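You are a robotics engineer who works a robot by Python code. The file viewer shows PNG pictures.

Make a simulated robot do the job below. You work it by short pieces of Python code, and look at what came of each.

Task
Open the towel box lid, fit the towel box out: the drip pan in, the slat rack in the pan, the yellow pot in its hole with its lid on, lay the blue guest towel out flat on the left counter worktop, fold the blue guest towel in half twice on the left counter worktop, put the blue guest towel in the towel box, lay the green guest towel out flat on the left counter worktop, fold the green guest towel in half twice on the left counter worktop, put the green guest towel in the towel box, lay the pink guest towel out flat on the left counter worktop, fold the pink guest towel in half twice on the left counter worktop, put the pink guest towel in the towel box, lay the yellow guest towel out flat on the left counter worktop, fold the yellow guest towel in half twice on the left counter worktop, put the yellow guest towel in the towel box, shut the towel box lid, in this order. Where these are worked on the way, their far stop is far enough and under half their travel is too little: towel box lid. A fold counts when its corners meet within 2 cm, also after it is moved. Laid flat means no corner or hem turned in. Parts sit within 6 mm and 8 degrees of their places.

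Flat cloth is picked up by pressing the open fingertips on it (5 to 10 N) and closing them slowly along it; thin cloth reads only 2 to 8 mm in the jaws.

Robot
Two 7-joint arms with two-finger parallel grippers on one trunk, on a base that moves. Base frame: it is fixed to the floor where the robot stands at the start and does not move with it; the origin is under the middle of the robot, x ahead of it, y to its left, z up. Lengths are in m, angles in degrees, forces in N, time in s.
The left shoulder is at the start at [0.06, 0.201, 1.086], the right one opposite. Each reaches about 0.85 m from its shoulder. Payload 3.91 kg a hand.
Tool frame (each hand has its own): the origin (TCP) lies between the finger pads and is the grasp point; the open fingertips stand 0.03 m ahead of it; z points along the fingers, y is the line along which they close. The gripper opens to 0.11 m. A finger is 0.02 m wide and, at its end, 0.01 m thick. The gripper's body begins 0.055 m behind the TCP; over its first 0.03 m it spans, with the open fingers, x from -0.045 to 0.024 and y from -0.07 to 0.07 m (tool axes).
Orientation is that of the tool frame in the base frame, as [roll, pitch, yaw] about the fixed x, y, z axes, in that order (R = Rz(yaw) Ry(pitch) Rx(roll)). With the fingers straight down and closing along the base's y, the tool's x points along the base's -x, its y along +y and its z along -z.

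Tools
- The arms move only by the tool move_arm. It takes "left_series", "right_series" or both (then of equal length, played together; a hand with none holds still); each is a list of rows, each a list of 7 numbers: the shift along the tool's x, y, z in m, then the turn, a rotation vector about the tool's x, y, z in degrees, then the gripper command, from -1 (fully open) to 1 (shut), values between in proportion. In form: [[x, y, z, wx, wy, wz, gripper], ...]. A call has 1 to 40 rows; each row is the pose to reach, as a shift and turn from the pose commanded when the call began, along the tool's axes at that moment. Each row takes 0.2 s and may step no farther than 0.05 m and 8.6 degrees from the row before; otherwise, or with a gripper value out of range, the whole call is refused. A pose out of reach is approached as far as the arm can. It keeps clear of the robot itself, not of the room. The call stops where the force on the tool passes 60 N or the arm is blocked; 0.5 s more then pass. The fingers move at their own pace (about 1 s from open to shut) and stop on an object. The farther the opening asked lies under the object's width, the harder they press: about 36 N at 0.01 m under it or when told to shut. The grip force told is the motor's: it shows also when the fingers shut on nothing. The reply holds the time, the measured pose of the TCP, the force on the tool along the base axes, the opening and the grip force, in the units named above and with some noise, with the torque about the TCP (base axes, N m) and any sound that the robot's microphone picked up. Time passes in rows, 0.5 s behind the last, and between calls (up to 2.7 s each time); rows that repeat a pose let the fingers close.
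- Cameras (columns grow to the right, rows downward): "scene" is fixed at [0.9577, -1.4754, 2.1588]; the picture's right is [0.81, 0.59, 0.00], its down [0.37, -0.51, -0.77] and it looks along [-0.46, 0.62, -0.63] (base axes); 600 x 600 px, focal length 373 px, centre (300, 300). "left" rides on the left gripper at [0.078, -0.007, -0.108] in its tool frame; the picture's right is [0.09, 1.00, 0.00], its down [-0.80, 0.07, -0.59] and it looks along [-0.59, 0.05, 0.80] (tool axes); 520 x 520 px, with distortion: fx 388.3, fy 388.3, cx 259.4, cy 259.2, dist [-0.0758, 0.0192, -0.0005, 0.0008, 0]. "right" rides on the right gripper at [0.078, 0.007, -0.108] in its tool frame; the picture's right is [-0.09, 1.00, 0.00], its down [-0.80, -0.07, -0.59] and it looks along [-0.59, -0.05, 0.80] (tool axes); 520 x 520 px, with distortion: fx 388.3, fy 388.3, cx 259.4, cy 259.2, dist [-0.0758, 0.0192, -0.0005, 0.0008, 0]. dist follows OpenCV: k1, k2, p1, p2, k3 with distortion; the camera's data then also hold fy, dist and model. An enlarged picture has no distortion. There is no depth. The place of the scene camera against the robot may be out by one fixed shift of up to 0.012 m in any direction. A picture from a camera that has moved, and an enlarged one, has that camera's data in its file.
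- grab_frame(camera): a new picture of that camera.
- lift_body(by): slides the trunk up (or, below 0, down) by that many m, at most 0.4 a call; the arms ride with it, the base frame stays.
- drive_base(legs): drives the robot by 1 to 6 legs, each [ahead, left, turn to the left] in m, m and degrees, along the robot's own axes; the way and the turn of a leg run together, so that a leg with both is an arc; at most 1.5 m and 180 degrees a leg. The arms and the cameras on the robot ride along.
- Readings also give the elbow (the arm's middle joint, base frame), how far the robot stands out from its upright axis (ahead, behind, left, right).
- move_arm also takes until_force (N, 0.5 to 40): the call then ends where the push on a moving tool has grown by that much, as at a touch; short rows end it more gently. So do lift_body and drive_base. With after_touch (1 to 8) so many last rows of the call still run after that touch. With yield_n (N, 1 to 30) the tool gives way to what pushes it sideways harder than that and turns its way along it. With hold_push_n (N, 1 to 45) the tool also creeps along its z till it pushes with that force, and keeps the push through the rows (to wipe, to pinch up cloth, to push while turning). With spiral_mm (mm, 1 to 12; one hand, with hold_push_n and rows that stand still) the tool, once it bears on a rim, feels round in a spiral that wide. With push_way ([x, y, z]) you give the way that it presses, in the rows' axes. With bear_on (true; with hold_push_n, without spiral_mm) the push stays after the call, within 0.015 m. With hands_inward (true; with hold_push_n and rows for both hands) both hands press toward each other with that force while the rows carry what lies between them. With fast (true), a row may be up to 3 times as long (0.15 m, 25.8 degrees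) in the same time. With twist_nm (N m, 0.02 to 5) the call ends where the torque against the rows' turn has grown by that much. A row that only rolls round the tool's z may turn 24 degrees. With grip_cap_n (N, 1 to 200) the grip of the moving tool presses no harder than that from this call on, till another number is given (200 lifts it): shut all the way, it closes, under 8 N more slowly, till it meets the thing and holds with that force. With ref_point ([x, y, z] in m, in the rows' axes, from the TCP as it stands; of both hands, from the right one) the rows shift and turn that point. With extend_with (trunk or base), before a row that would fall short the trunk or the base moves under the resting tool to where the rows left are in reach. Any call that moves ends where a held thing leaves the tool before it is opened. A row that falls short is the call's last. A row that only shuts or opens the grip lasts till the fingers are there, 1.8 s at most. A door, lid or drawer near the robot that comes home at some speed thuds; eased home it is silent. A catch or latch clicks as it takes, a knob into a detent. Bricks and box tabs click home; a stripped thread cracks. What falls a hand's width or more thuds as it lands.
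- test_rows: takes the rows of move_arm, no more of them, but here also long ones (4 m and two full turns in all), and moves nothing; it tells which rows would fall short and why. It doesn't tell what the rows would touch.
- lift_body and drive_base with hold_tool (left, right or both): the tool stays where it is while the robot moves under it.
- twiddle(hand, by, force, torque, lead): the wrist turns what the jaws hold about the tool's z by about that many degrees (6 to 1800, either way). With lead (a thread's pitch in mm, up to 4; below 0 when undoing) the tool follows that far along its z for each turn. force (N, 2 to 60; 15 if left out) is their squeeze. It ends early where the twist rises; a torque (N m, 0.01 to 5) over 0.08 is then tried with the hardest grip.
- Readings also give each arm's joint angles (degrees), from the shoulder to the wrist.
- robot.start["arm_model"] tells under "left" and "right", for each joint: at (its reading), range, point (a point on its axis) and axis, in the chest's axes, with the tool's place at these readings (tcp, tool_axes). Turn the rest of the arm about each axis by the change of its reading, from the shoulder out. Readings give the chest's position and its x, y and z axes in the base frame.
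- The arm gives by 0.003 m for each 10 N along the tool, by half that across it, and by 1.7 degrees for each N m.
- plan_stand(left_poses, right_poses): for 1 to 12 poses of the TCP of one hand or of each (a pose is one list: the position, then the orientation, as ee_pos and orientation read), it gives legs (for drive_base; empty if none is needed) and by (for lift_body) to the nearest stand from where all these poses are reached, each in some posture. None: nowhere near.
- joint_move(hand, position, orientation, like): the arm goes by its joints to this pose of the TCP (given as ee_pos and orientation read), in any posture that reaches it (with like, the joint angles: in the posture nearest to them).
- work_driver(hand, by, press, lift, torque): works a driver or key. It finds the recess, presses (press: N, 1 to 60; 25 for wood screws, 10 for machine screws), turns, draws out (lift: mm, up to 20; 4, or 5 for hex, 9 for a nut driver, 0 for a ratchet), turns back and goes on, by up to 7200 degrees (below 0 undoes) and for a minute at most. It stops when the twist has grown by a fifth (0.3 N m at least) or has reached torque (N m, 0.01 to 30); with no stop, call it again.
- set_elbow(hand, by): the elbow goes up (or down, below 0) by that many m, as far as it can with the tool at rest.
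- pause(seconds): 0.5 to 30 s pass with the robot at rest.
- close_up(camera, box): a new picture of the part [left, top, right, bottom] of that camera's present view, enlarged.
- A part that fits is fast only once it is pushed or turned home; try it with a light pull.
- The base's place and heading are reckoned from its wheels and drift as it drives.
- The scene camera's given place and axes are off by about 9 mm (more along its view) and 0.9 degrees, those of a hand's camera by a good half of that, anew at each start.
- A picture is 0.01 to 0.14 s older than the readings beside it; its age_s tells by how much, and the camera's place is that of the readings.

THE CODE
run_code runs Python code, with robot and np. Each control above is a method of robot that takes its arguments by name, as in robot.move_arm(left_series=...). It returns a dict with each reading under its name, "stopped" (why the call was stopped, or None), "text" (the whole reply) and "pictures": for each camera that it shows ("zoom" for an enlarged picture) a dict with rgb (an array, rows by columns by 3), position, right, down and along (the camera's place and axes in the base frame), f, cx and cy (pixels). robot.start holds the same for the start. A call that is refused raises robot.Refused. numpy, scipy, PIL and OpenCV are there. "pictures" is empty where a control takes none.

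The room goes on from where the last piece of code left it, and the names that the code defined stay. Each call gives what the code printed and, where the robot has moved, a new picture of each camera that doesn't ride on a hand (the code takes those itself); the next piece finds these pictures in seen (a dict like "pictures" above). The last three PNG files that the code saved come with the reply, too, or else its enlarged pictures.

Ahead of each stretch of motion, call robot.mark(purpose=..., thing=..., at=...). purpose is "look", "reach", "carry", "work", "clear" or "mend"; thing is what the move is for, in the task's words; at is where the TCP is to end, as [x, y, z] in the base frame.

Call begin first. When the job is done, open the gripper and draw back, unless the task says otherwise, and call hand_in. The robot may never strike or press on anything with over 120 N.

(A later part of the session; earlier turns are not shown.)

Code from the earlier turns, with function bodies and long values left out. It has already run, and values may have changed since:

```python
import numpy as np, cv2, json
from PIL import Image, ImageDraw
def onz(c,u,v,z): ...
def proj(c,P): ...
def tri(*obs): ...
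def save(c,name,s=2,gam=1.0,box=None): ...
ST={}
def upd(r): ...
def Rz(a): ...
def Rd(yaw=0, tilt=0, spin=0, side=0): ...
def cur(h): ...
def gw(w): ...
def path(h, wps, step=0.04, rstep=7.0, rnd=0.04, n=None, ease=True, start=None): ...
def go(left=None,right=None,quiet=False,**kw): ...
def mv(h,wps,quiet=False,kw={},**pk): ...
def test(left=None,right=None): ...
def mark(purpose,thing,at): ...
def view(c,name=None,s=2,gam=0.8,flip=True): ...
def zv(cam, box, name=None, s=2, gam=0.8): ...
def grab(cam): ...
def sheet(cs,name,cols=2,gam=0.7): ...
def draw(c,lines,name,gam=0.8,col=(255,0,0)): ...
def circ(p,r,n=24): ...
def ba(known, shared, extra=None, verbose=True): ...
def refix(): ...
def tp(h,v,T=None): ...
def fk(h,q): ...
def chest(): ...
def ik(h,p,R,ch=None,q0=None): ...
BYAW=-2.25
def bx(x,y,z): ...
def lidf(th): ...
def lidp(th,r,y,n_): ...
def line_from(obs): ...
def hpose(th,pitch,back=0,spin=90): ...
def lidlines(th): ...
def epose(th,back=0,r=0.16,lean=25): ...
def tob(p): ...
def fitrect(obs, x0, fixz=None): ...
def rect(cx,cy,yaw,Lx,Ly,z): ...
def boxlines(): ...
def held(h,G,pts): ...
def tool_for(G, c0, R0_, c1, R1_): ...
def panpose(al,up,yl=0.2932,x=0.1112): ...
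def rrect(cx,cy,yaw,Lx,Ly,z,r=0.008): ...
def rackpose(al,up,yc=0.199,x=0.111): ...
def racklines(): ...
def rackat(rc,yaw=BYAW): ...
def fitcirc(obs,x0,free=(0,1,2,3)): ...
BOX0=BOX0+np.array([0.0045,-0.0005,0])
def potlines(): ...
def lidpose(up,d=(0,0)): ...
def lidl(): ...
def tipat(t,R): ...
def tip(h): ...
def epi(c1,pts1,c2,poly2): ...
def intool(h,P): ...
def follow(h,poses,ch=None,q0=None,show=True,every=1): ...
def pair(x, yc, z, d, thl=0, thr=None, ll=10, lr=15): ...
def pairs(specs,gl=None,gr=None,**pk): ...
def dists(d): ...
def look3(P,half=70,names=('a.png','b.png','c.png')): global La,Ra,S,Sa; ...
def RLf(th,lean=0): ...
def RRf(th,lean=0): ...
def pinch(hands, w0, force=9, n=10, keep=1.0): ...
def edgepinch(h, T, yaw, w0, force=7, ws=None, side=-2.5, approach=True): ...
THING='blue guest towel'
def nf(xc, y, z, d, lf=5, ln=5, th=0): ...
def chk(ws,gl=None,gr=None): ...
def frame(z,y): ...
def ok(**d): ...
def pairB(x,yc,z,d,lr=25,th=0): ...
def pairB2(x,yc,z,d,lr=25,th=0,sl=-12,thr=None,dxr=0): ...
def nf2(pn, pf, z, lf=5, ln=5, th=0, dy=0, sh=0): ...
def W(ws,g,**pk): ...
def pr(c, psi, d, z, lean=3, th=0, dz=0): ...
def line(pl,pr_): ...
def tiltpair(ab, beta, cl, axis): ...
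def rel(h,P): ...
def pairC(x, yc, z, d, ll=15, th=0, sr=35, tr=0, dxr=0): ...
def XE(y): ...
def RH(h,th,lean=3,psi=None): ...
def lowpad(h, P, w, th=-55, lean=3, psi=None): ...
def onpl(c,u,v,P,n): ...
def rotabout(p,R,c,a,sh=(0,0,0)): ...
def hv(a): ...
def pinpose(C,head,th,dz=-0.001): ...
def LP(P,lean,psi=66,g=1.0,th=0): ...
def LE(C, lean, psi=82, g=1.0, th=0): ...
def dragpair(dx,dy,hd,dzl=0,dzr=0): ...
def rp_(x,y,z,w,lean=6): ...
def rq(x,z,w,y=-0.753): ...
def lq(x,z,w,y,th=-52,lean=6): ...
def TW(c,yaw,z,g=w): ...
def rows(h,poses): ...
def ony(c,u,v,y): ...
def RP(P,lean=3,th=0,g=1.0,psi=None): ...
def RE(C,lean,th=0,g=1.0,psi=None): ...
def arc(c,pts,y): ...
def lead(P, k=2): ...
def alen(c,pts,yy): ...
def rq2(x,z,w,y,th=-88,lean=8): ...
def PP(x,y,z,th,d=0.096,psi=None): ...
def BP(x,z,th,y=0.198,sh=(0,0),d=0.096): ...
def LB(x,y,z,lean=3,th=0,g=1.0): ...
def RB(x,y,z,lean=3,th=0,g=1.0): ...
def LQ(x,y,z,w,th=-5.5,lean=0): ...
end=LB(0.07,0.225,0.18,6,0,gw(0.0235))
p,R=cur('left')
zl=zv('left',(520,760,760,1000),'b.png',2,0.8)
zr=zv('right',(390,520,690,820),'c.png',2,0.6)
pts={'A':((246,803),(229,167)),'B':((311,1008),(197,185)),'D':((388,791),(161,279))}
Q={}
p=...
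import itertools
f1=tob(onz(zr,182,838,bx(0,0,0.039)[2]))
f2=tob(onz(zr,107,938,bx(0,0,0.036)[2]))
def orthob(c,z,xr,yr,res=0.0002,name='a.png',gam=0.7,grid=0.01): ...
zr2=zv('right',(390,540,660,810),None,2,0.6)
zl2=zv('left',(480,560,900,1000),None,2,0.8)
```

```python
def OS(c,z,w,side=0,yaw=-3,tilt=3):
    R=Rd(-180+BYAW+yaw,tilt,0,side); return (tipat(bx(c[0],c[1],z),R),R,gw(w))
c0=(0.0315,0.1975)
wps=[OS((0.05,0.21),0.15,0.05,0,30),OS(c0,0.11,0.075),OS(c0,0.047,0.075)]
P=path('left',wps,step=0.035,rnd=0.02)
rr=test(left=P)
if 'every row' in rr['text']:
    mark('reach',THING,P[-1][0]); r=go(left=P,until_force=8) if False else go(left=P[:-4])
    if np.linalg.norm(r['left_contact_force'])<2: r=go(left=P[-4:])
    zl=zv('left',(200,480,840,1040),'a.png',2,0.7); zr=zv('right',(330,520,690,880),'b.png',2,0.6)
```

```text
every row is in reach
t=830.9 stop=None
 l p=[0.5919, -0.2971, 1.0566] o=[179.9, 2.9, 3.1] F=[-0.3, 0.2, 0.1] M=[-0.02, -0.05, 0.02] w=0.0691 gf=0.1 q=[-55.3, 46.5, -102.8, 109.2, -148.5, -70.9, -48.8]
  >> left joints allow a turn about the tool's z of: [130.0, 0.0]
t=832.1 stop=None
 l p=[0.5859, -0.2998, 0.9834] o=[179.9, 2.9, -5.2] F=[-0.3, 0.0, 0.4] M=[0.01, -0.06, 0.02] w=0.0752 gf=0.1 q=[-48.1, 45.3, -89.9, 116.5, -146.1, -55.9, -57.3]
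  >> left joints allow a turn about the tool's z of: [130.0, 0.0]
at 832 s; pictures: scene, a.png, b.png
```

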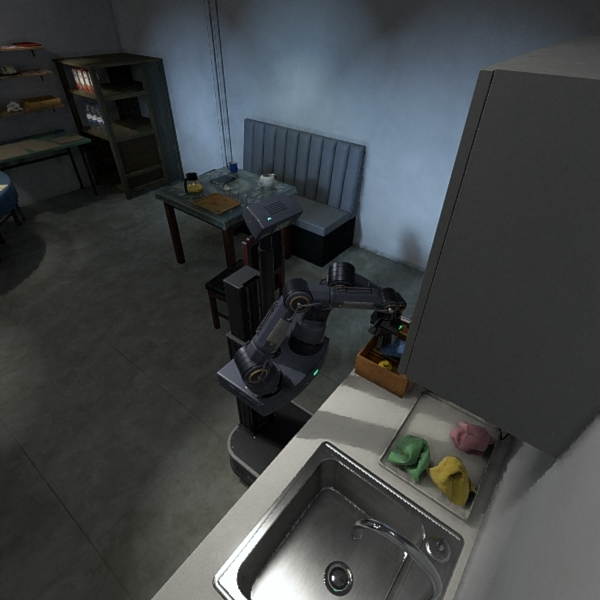

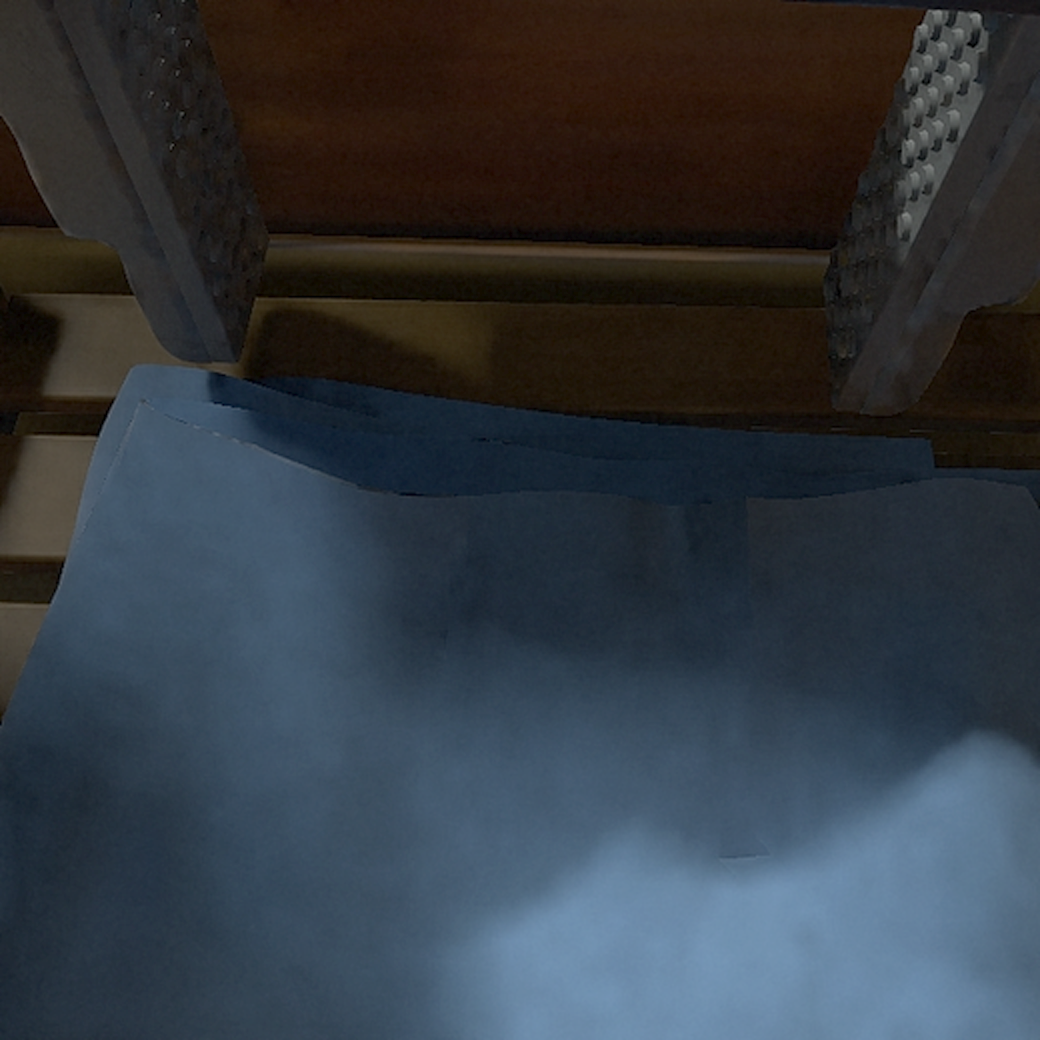

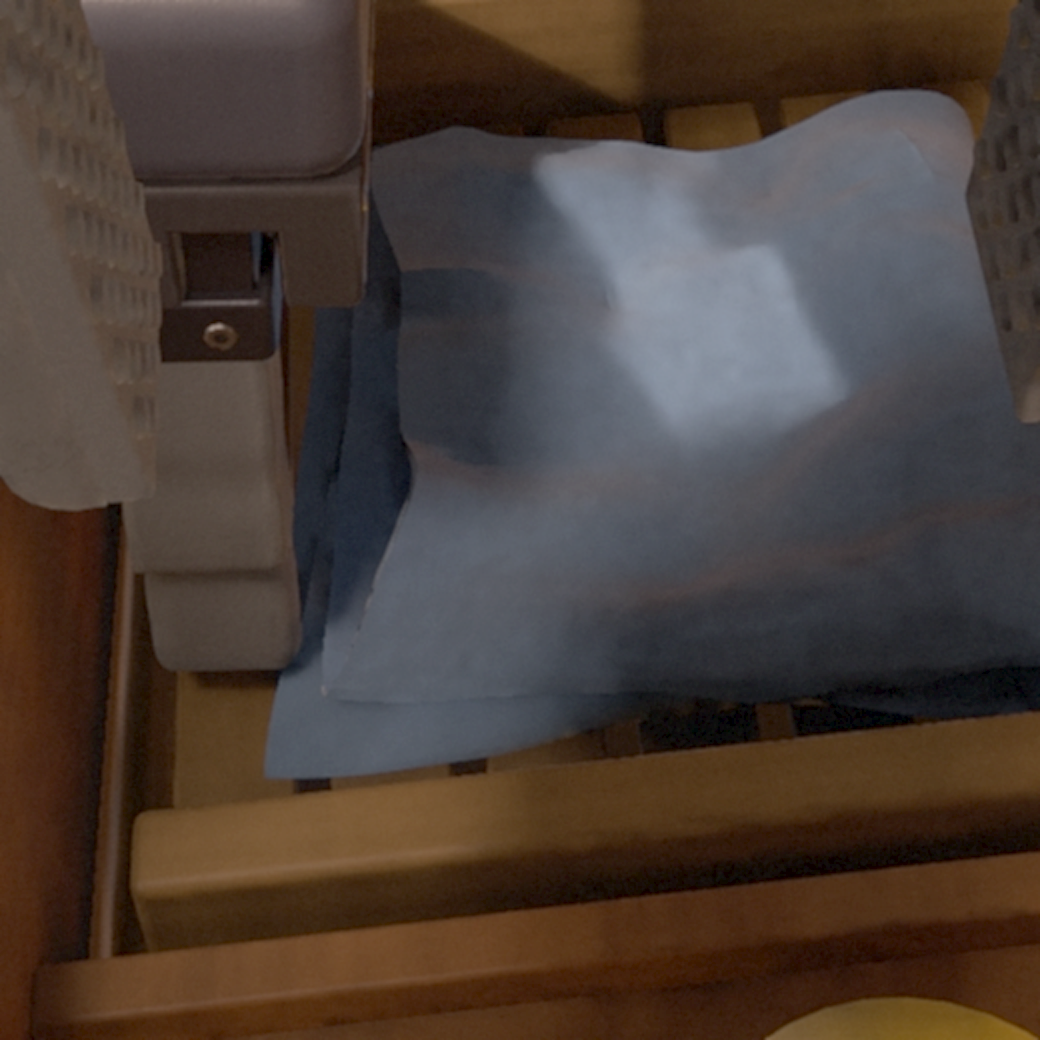

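```python
c0=(0.0328,0.1975)
mark('reach',THING,OS(c0,0.0365,0.075)[0])
r=mv('left',[OS(c0,0.0375,0.075)],step=0.006,quiet=True); print(r['left_contact_force'],r['left_moment'])
F0=np.array(r['left_contact_force']); zz=0.0375
while zz>0.0335:
    zz-=0.001
    r=go(left=[OS(c0,zz,0.075)],quiet=True); print(round(zz,4),r['left_contact_force'],r['left_moment'],tob(tip('left')).round(4))
    if r['left_contact_force'][2]>2.2: break
zl=zv('left',(200,480,840,1040),'a.png',2,0.6); zr=zv('right',(330,520,690,880),'b.png',2,0.6)
```

```text
[-0.3, -0.1, 0.3] [0.01, -0.05, 0.01]
0.0365 [-0.3, 0.1, 0.4] [-0.01, -0.05, 0.01] [0.0325 0.1981 0.0359]
0.0355 [-0.3, 0.1, 0.6] [-0.02, -0.03, -0.01] [0.0332 0.1974 0.035 ]
0.0345 [-0.8, 0.2, 2.8] [-0.13, -0.07, 0.0] [0.033  0.1974 0.0345]
at 835 s; pictures: scene, a.png, b.png
```

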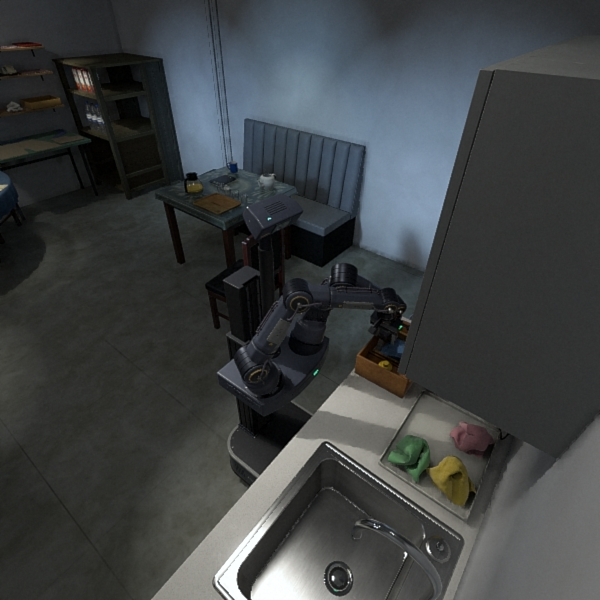

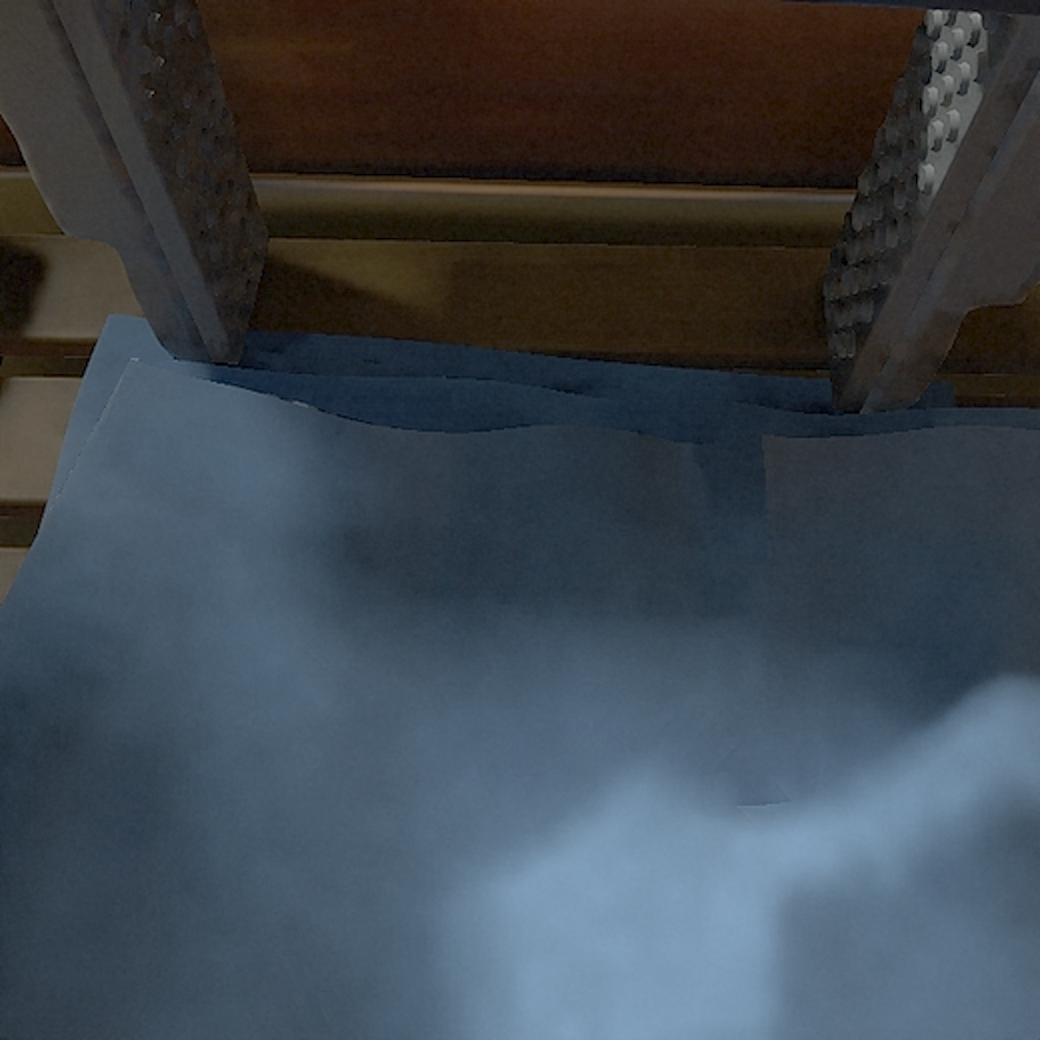

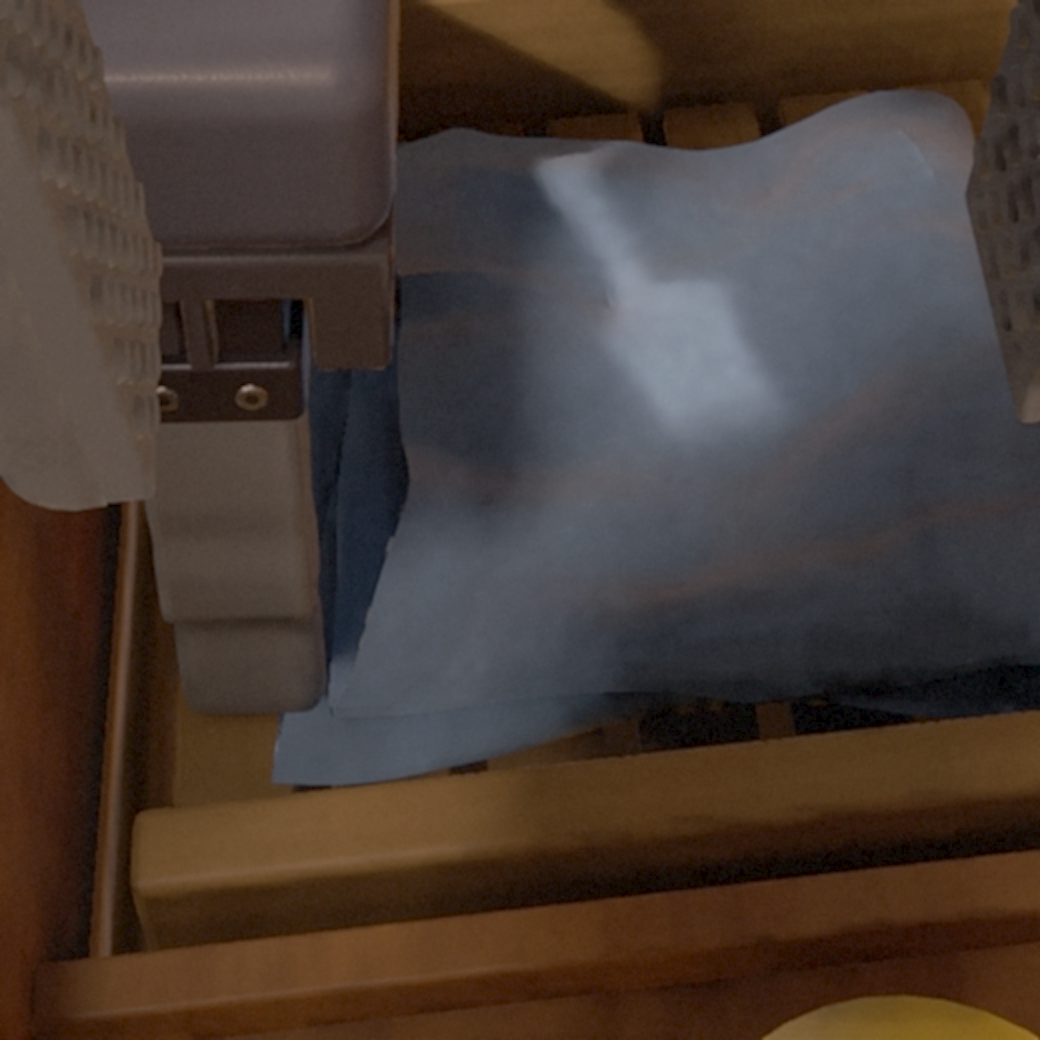

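```python
c0=(0.0314,0.1978); sd=1.2; yw=-4.4
mark('reach',THING,OS(c0,0.034,0.075,sd,yw)[0])
r=go(left=[OS((0.0328,0.1975),0.038,0.075),OS(c0,0.038,0.075,sd,yw),OS(c0,0.036,0.075,sd,yw),OS(c0,0.0345,0.075,sd,yw)],quiet=True); print(r['left_contact_force'],r['left_moment'],tob(tip('left')).round(4))
zz=0.0345
while zz>0.031 and r['left_contact_force'][2]<3:
    zz-=0.0008
    r=go(left=[OS(c0,zz,0.075,sd,yw)],quiet=True); print(round(zz,4),r['left_contact_force'],r['left_moment'],tob(tip('left')).round(4),r['left_orientation'])
zl=zv('left',(200,480,840,1040),'a.png',2,0.6); zr=zv('right',(330,520,690,880),'b.png',2,0.6)
```

```text
[-0.1, 0.4, 2.5] [0.09, -0.08, 0.02] [0.0312 0.1976 0.0343]
0.0337 [-0.2, -0.2, 3.1] [0.1, -0.06, 0.02] [0.0313 0.1977 0.0343] [179.0, 2.7, -6.6]
at 836 s; pictures: scene, a.png, b.png
```

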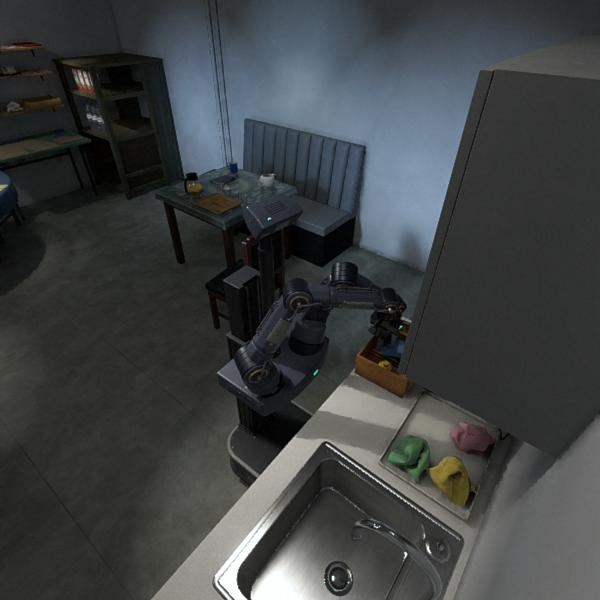

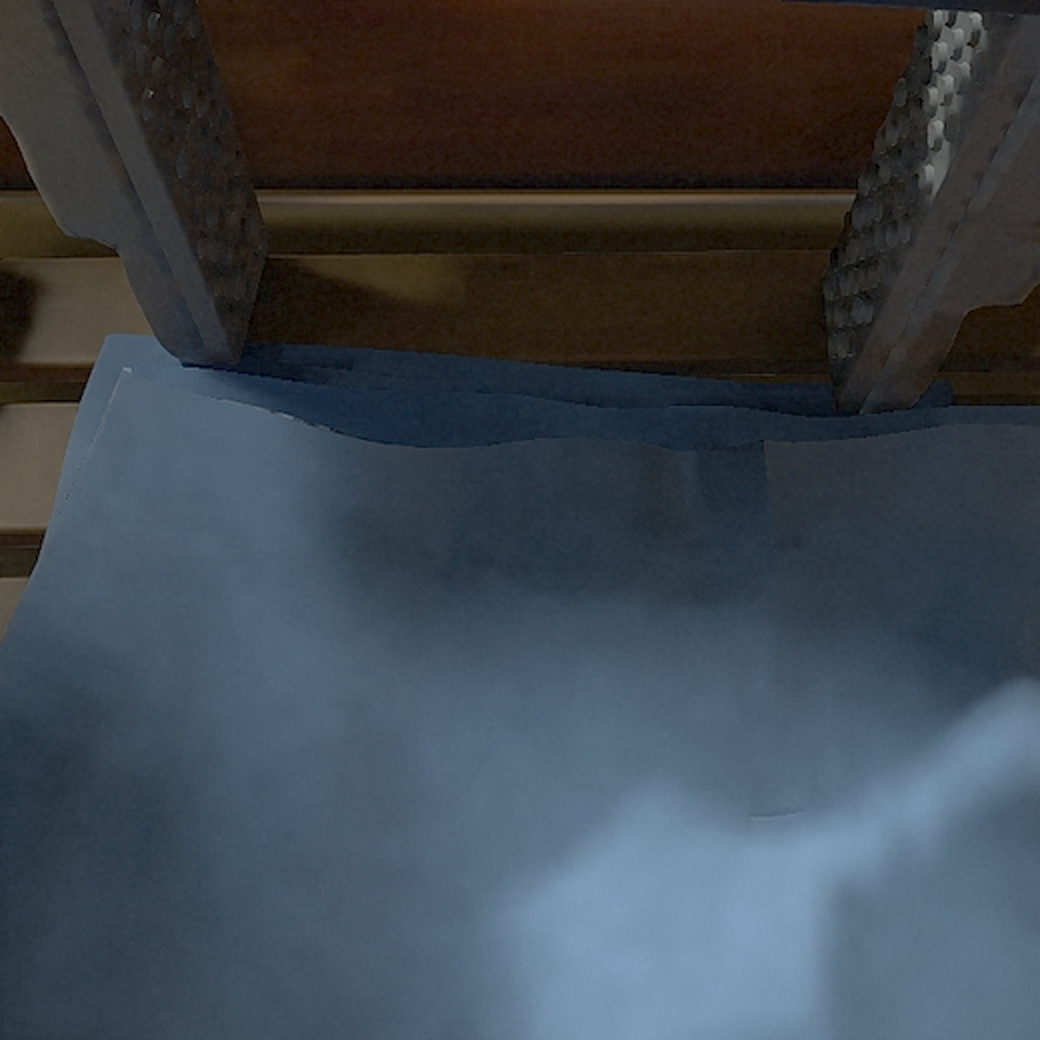

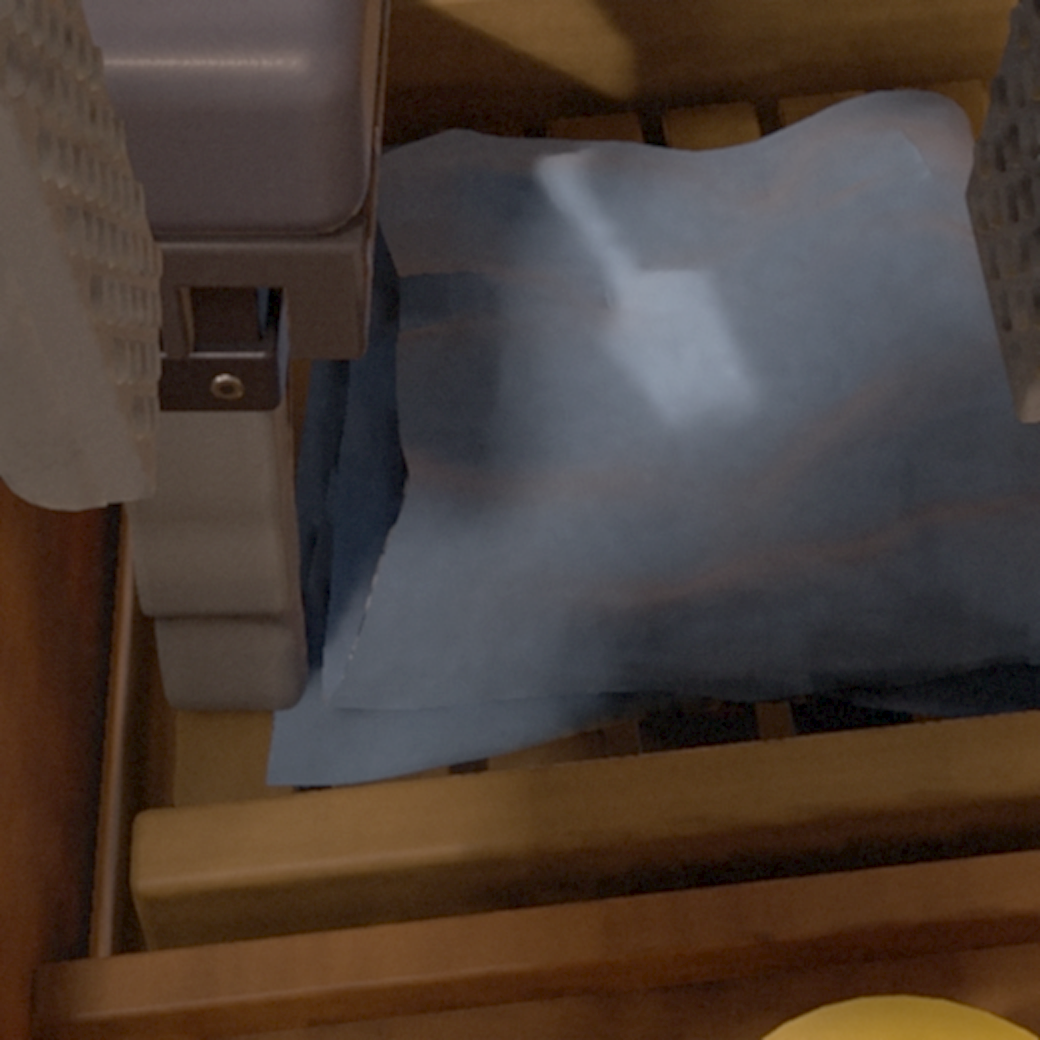

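```python
c1=(0.0306,0.1978); yw1=-2.8
mark('reach',THING,OS(c1,0.0335,0.075,sd,yw1)[0])
r=go(left=[OS(c0,0.0375,0.075,sd,yw),OS(c1,0.0375,0.075,sd,yw1),OS(c1,0.0355,0.075,sd,yw1),OS(c1,0.0338,0.075,sd,yw1)],quiet=True); print(r['left_contact_force'],r['left_moment'],tob(tip('left')).round(4))
zz=0.0338
while zz>0.031 and r['left_contact_force'][2]<3:
    zz-=0.0008
    r=go(left=[OS(c1,zz,0.075,sd,yw1)],quiet=True); print(round(zz,4),r['left_contact_force'],r['left_moment'],tob(tip('left')).round(4),r['left_orientation'])
zl=zv('left',(200,480,840,1040),'a.png',2,0.6); zr=zv('left',(600,600,840,840),'b.png',2,0.5)
```

```text
[-1.1, -0.5, 3.0] [0.09, -0.1, 0.01] [0.031  0.1977 0.0343]
at 837 s; pictures: scene, a.png, b.png
```

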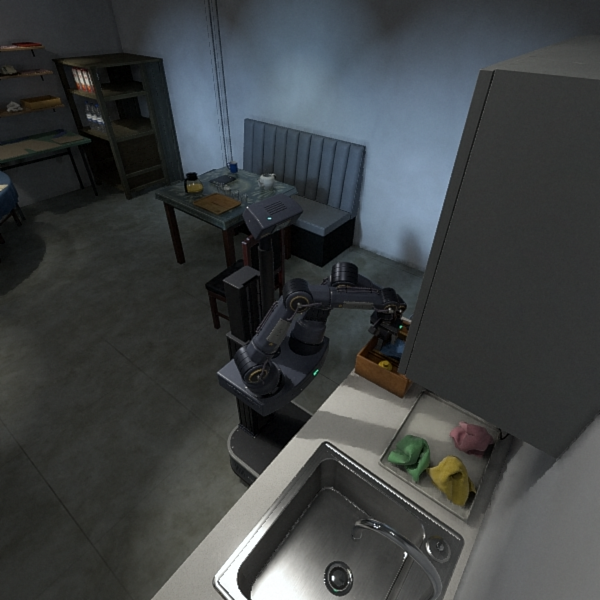

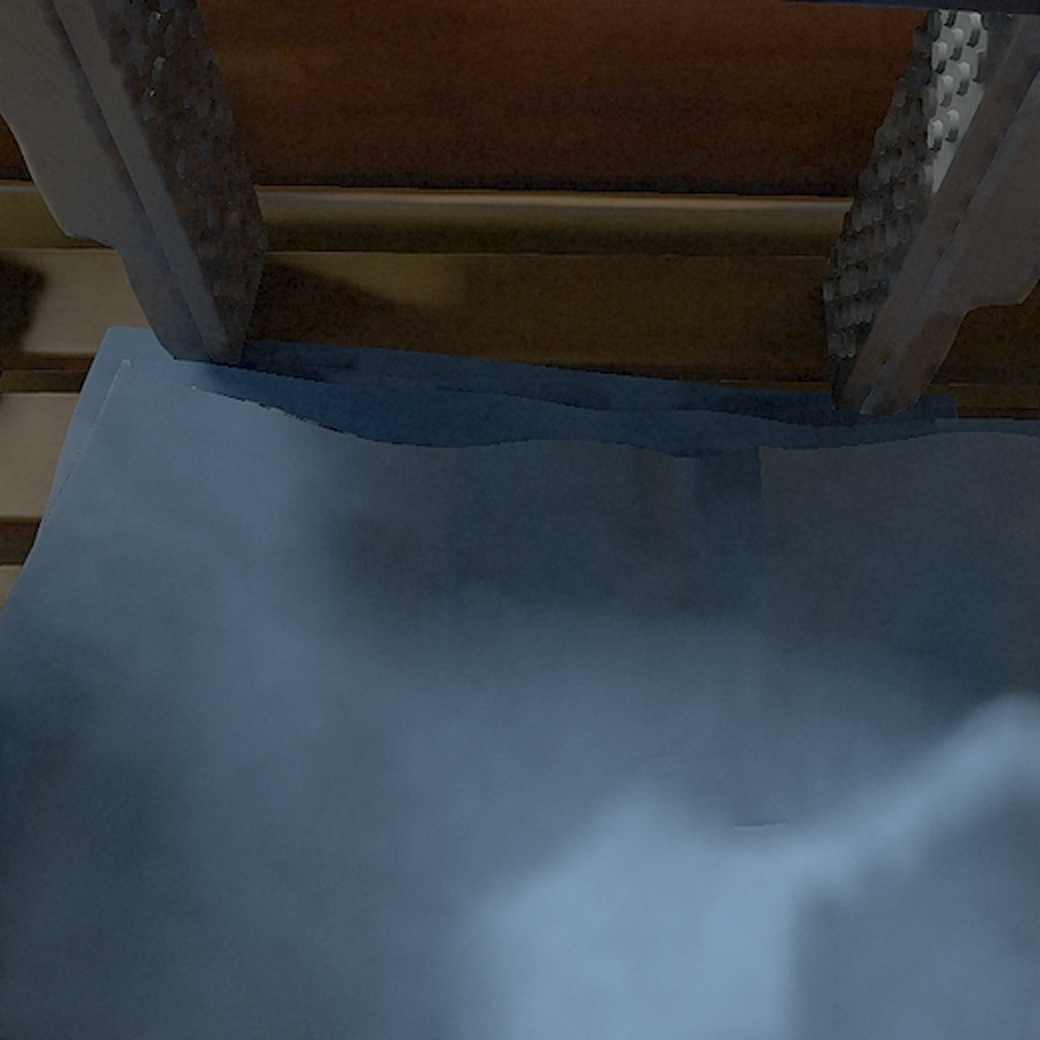

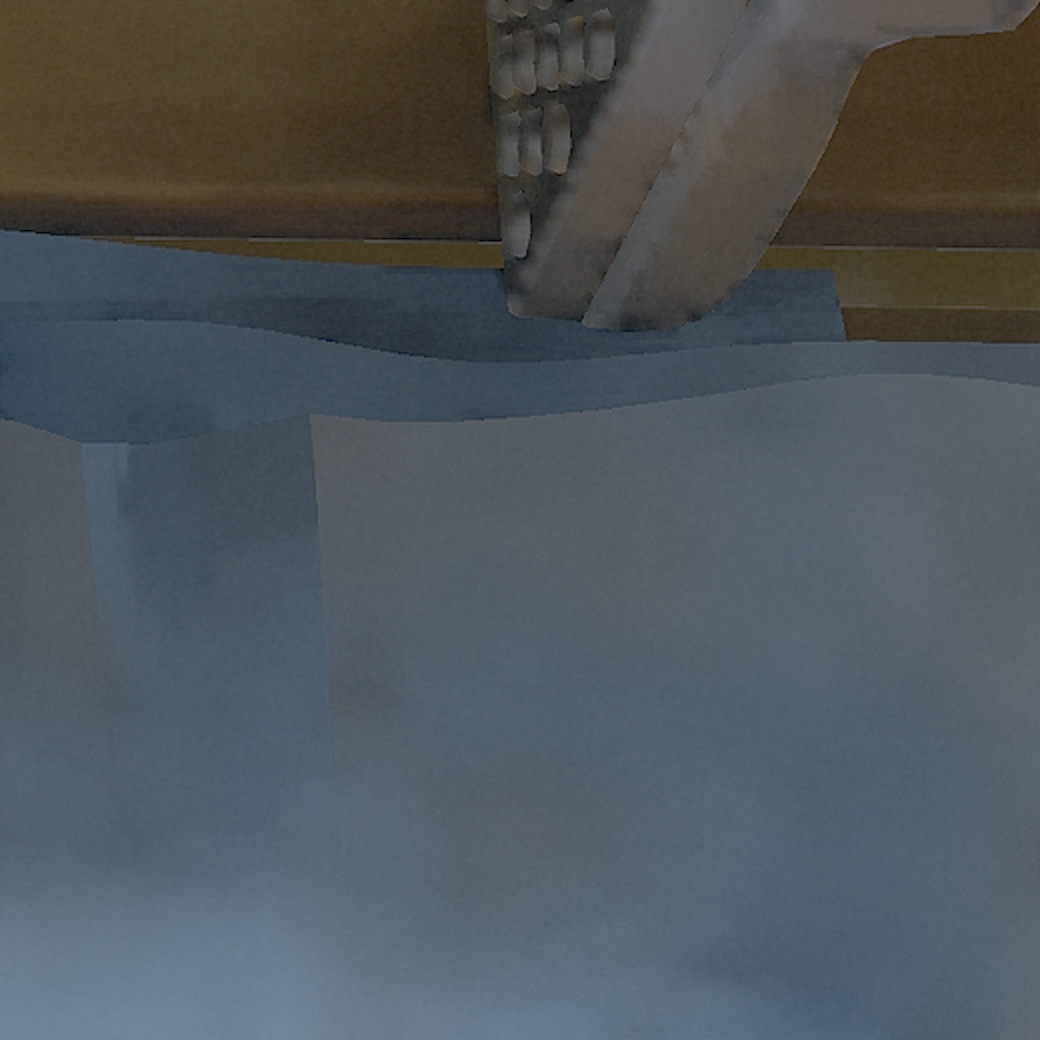

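```python
sd=0.85
def OSw(dw,z=0.0333): return OS((c1[0]-dw/2*np.sin(np.radians(2.8)),c1[1]-dw/2),z,0.075+dw,sd,yw1)
mark('work',THING,OSw(0.011)[0])
r=go(left=[OSw(0)],quiet=True); print(r['left_contact_force'],r['left_moment'])
ps=[OSw(d_) for d_ in (0,0,0.004,0.008,0.011,0.011)]
r=go(left=lead(ps,2))
zl=zv('left',(200,480,840,1040),'a.png',2,0.6); La=view(grab('left'),'b.png',2,0.6); zr=zv('right',(330,520,690,880),'c.png',2,0.6)
```

```text
[-1.0, -0.4, 2.7] [0.09, -0.07, 0.02]
t=838.8 stop=None
 l p=[0.5861, -0.3043, 0.9716] o=[179.3, 2.8, -4.9] F=[-0.5, 1.2, 2.8] M=[0.03, -0.12, 0.03] w=0.0857 gf=0.0 q=[-46.5, 45.6, -87.5, 117.3, -144.5, -54.3, -57.7]
  >> left joints allow a turn about the tool's z of: [130.0, 0.0]
at 839 s; pictures: scene, a.png, b.png, c.png
```

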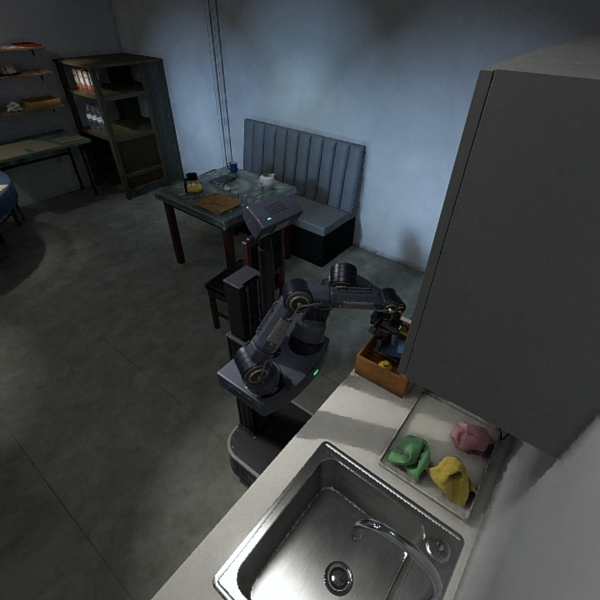

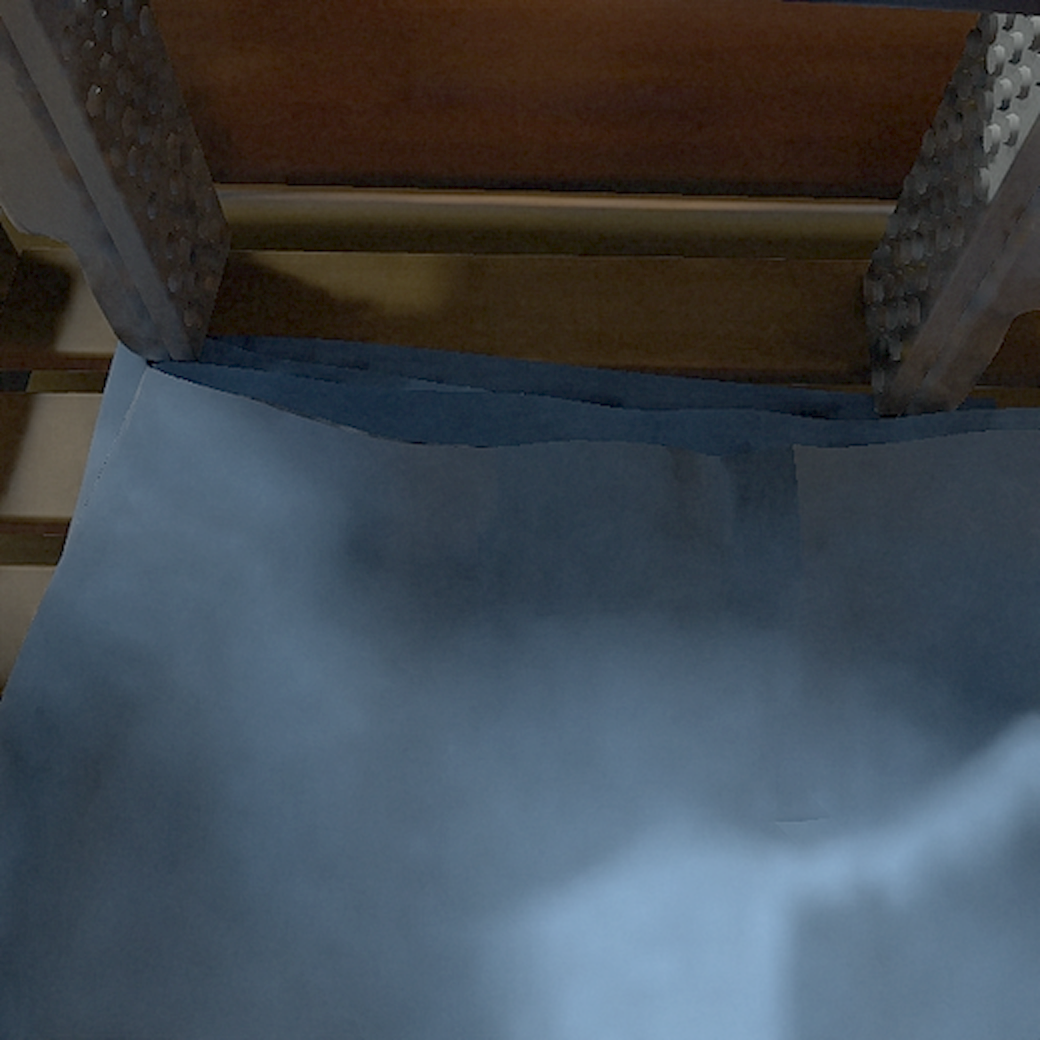

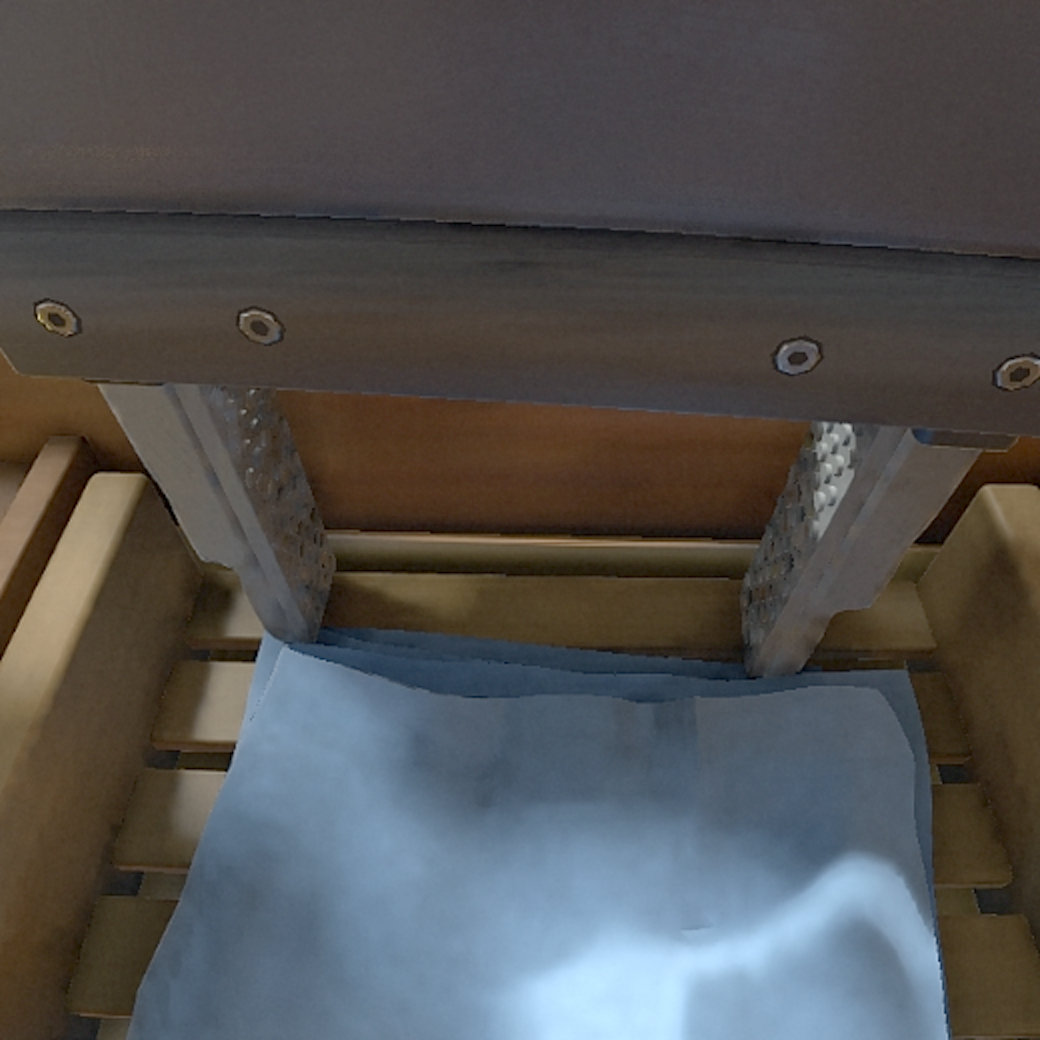

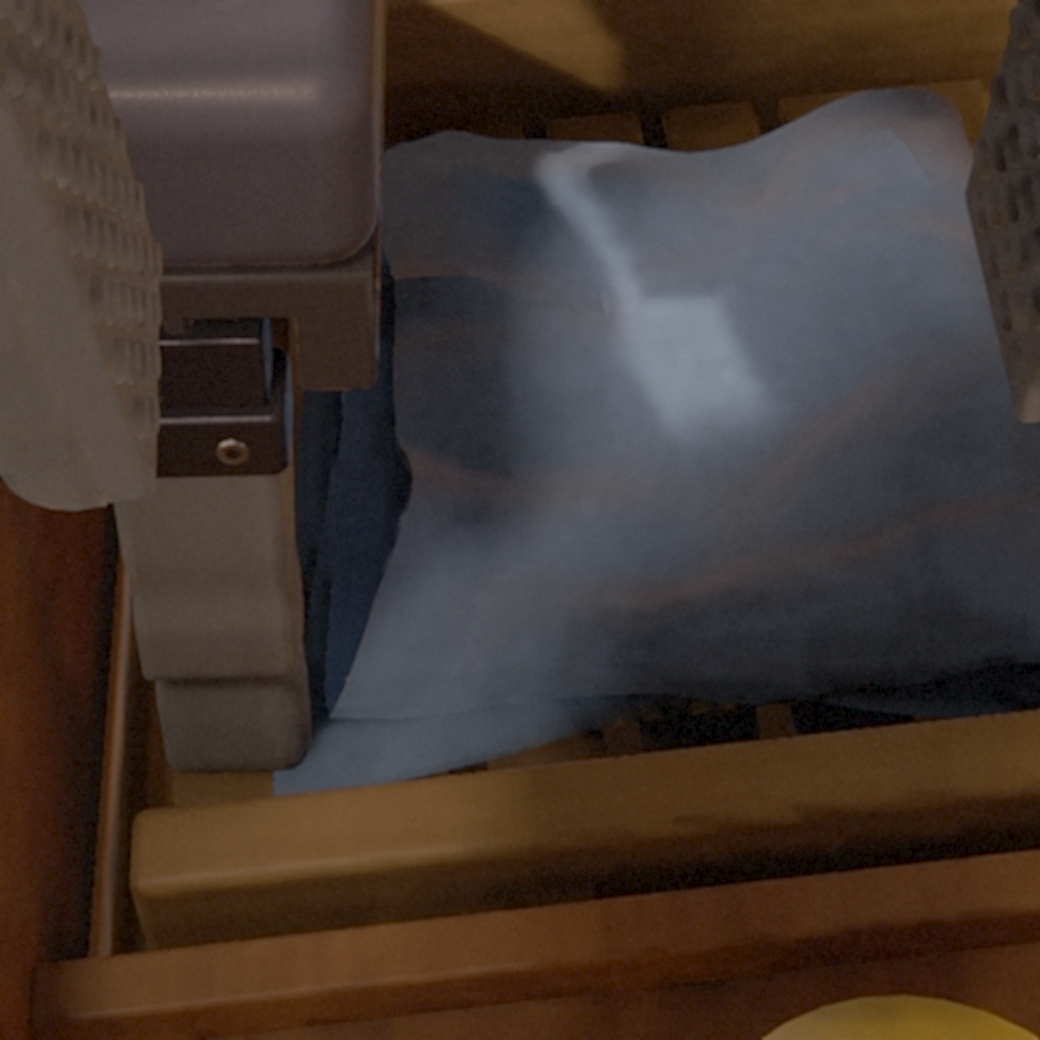

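```python
upd(robot.pause(seconds=6))
g=gw(0.086)
p,R=cur('left')
end=OS((0.06,0.225),0.16,0.086,0,0)
mark('clear',THING,end[0])
mv('left',[(p+[0.001,0,0.02],R,g),(p+[0.012,0.005,0.08],R,g),end],step=0.035,rnd=0.02)
La=view(grab('left'),None,2,0.6); 
uv=proj(La,bx(0.048,0.258,0.04)); print(uv)
zl=zv('left',(uv[0]-90,uv[1]-90,uv[0]+90,uv[1]+90),'b.png',2,0.7); zr=zv('right',(390,520,690,820),'c.png',2,0.6); save(La,'a.png',1,0.7)
```

```text
t=846.5 stop=None
 l p=[0.6155, -0.273, 1.097] o=[179.9, 3.0, -2.4] F=[-0.4, -0.3, 0.3] M=[0.05, -0.07, 0.01] w=0.0857 gf=0.0 q=[-50.6, 45.9, -103.9, 98.7, -149.6, -79.0, -54.2]
  >> left joints allow a turn about the tool's z of: [130.0, 0.0]
[626.7488 788.0173]
at 846 s; pictures: scene, b.png, c.png, a.png
```

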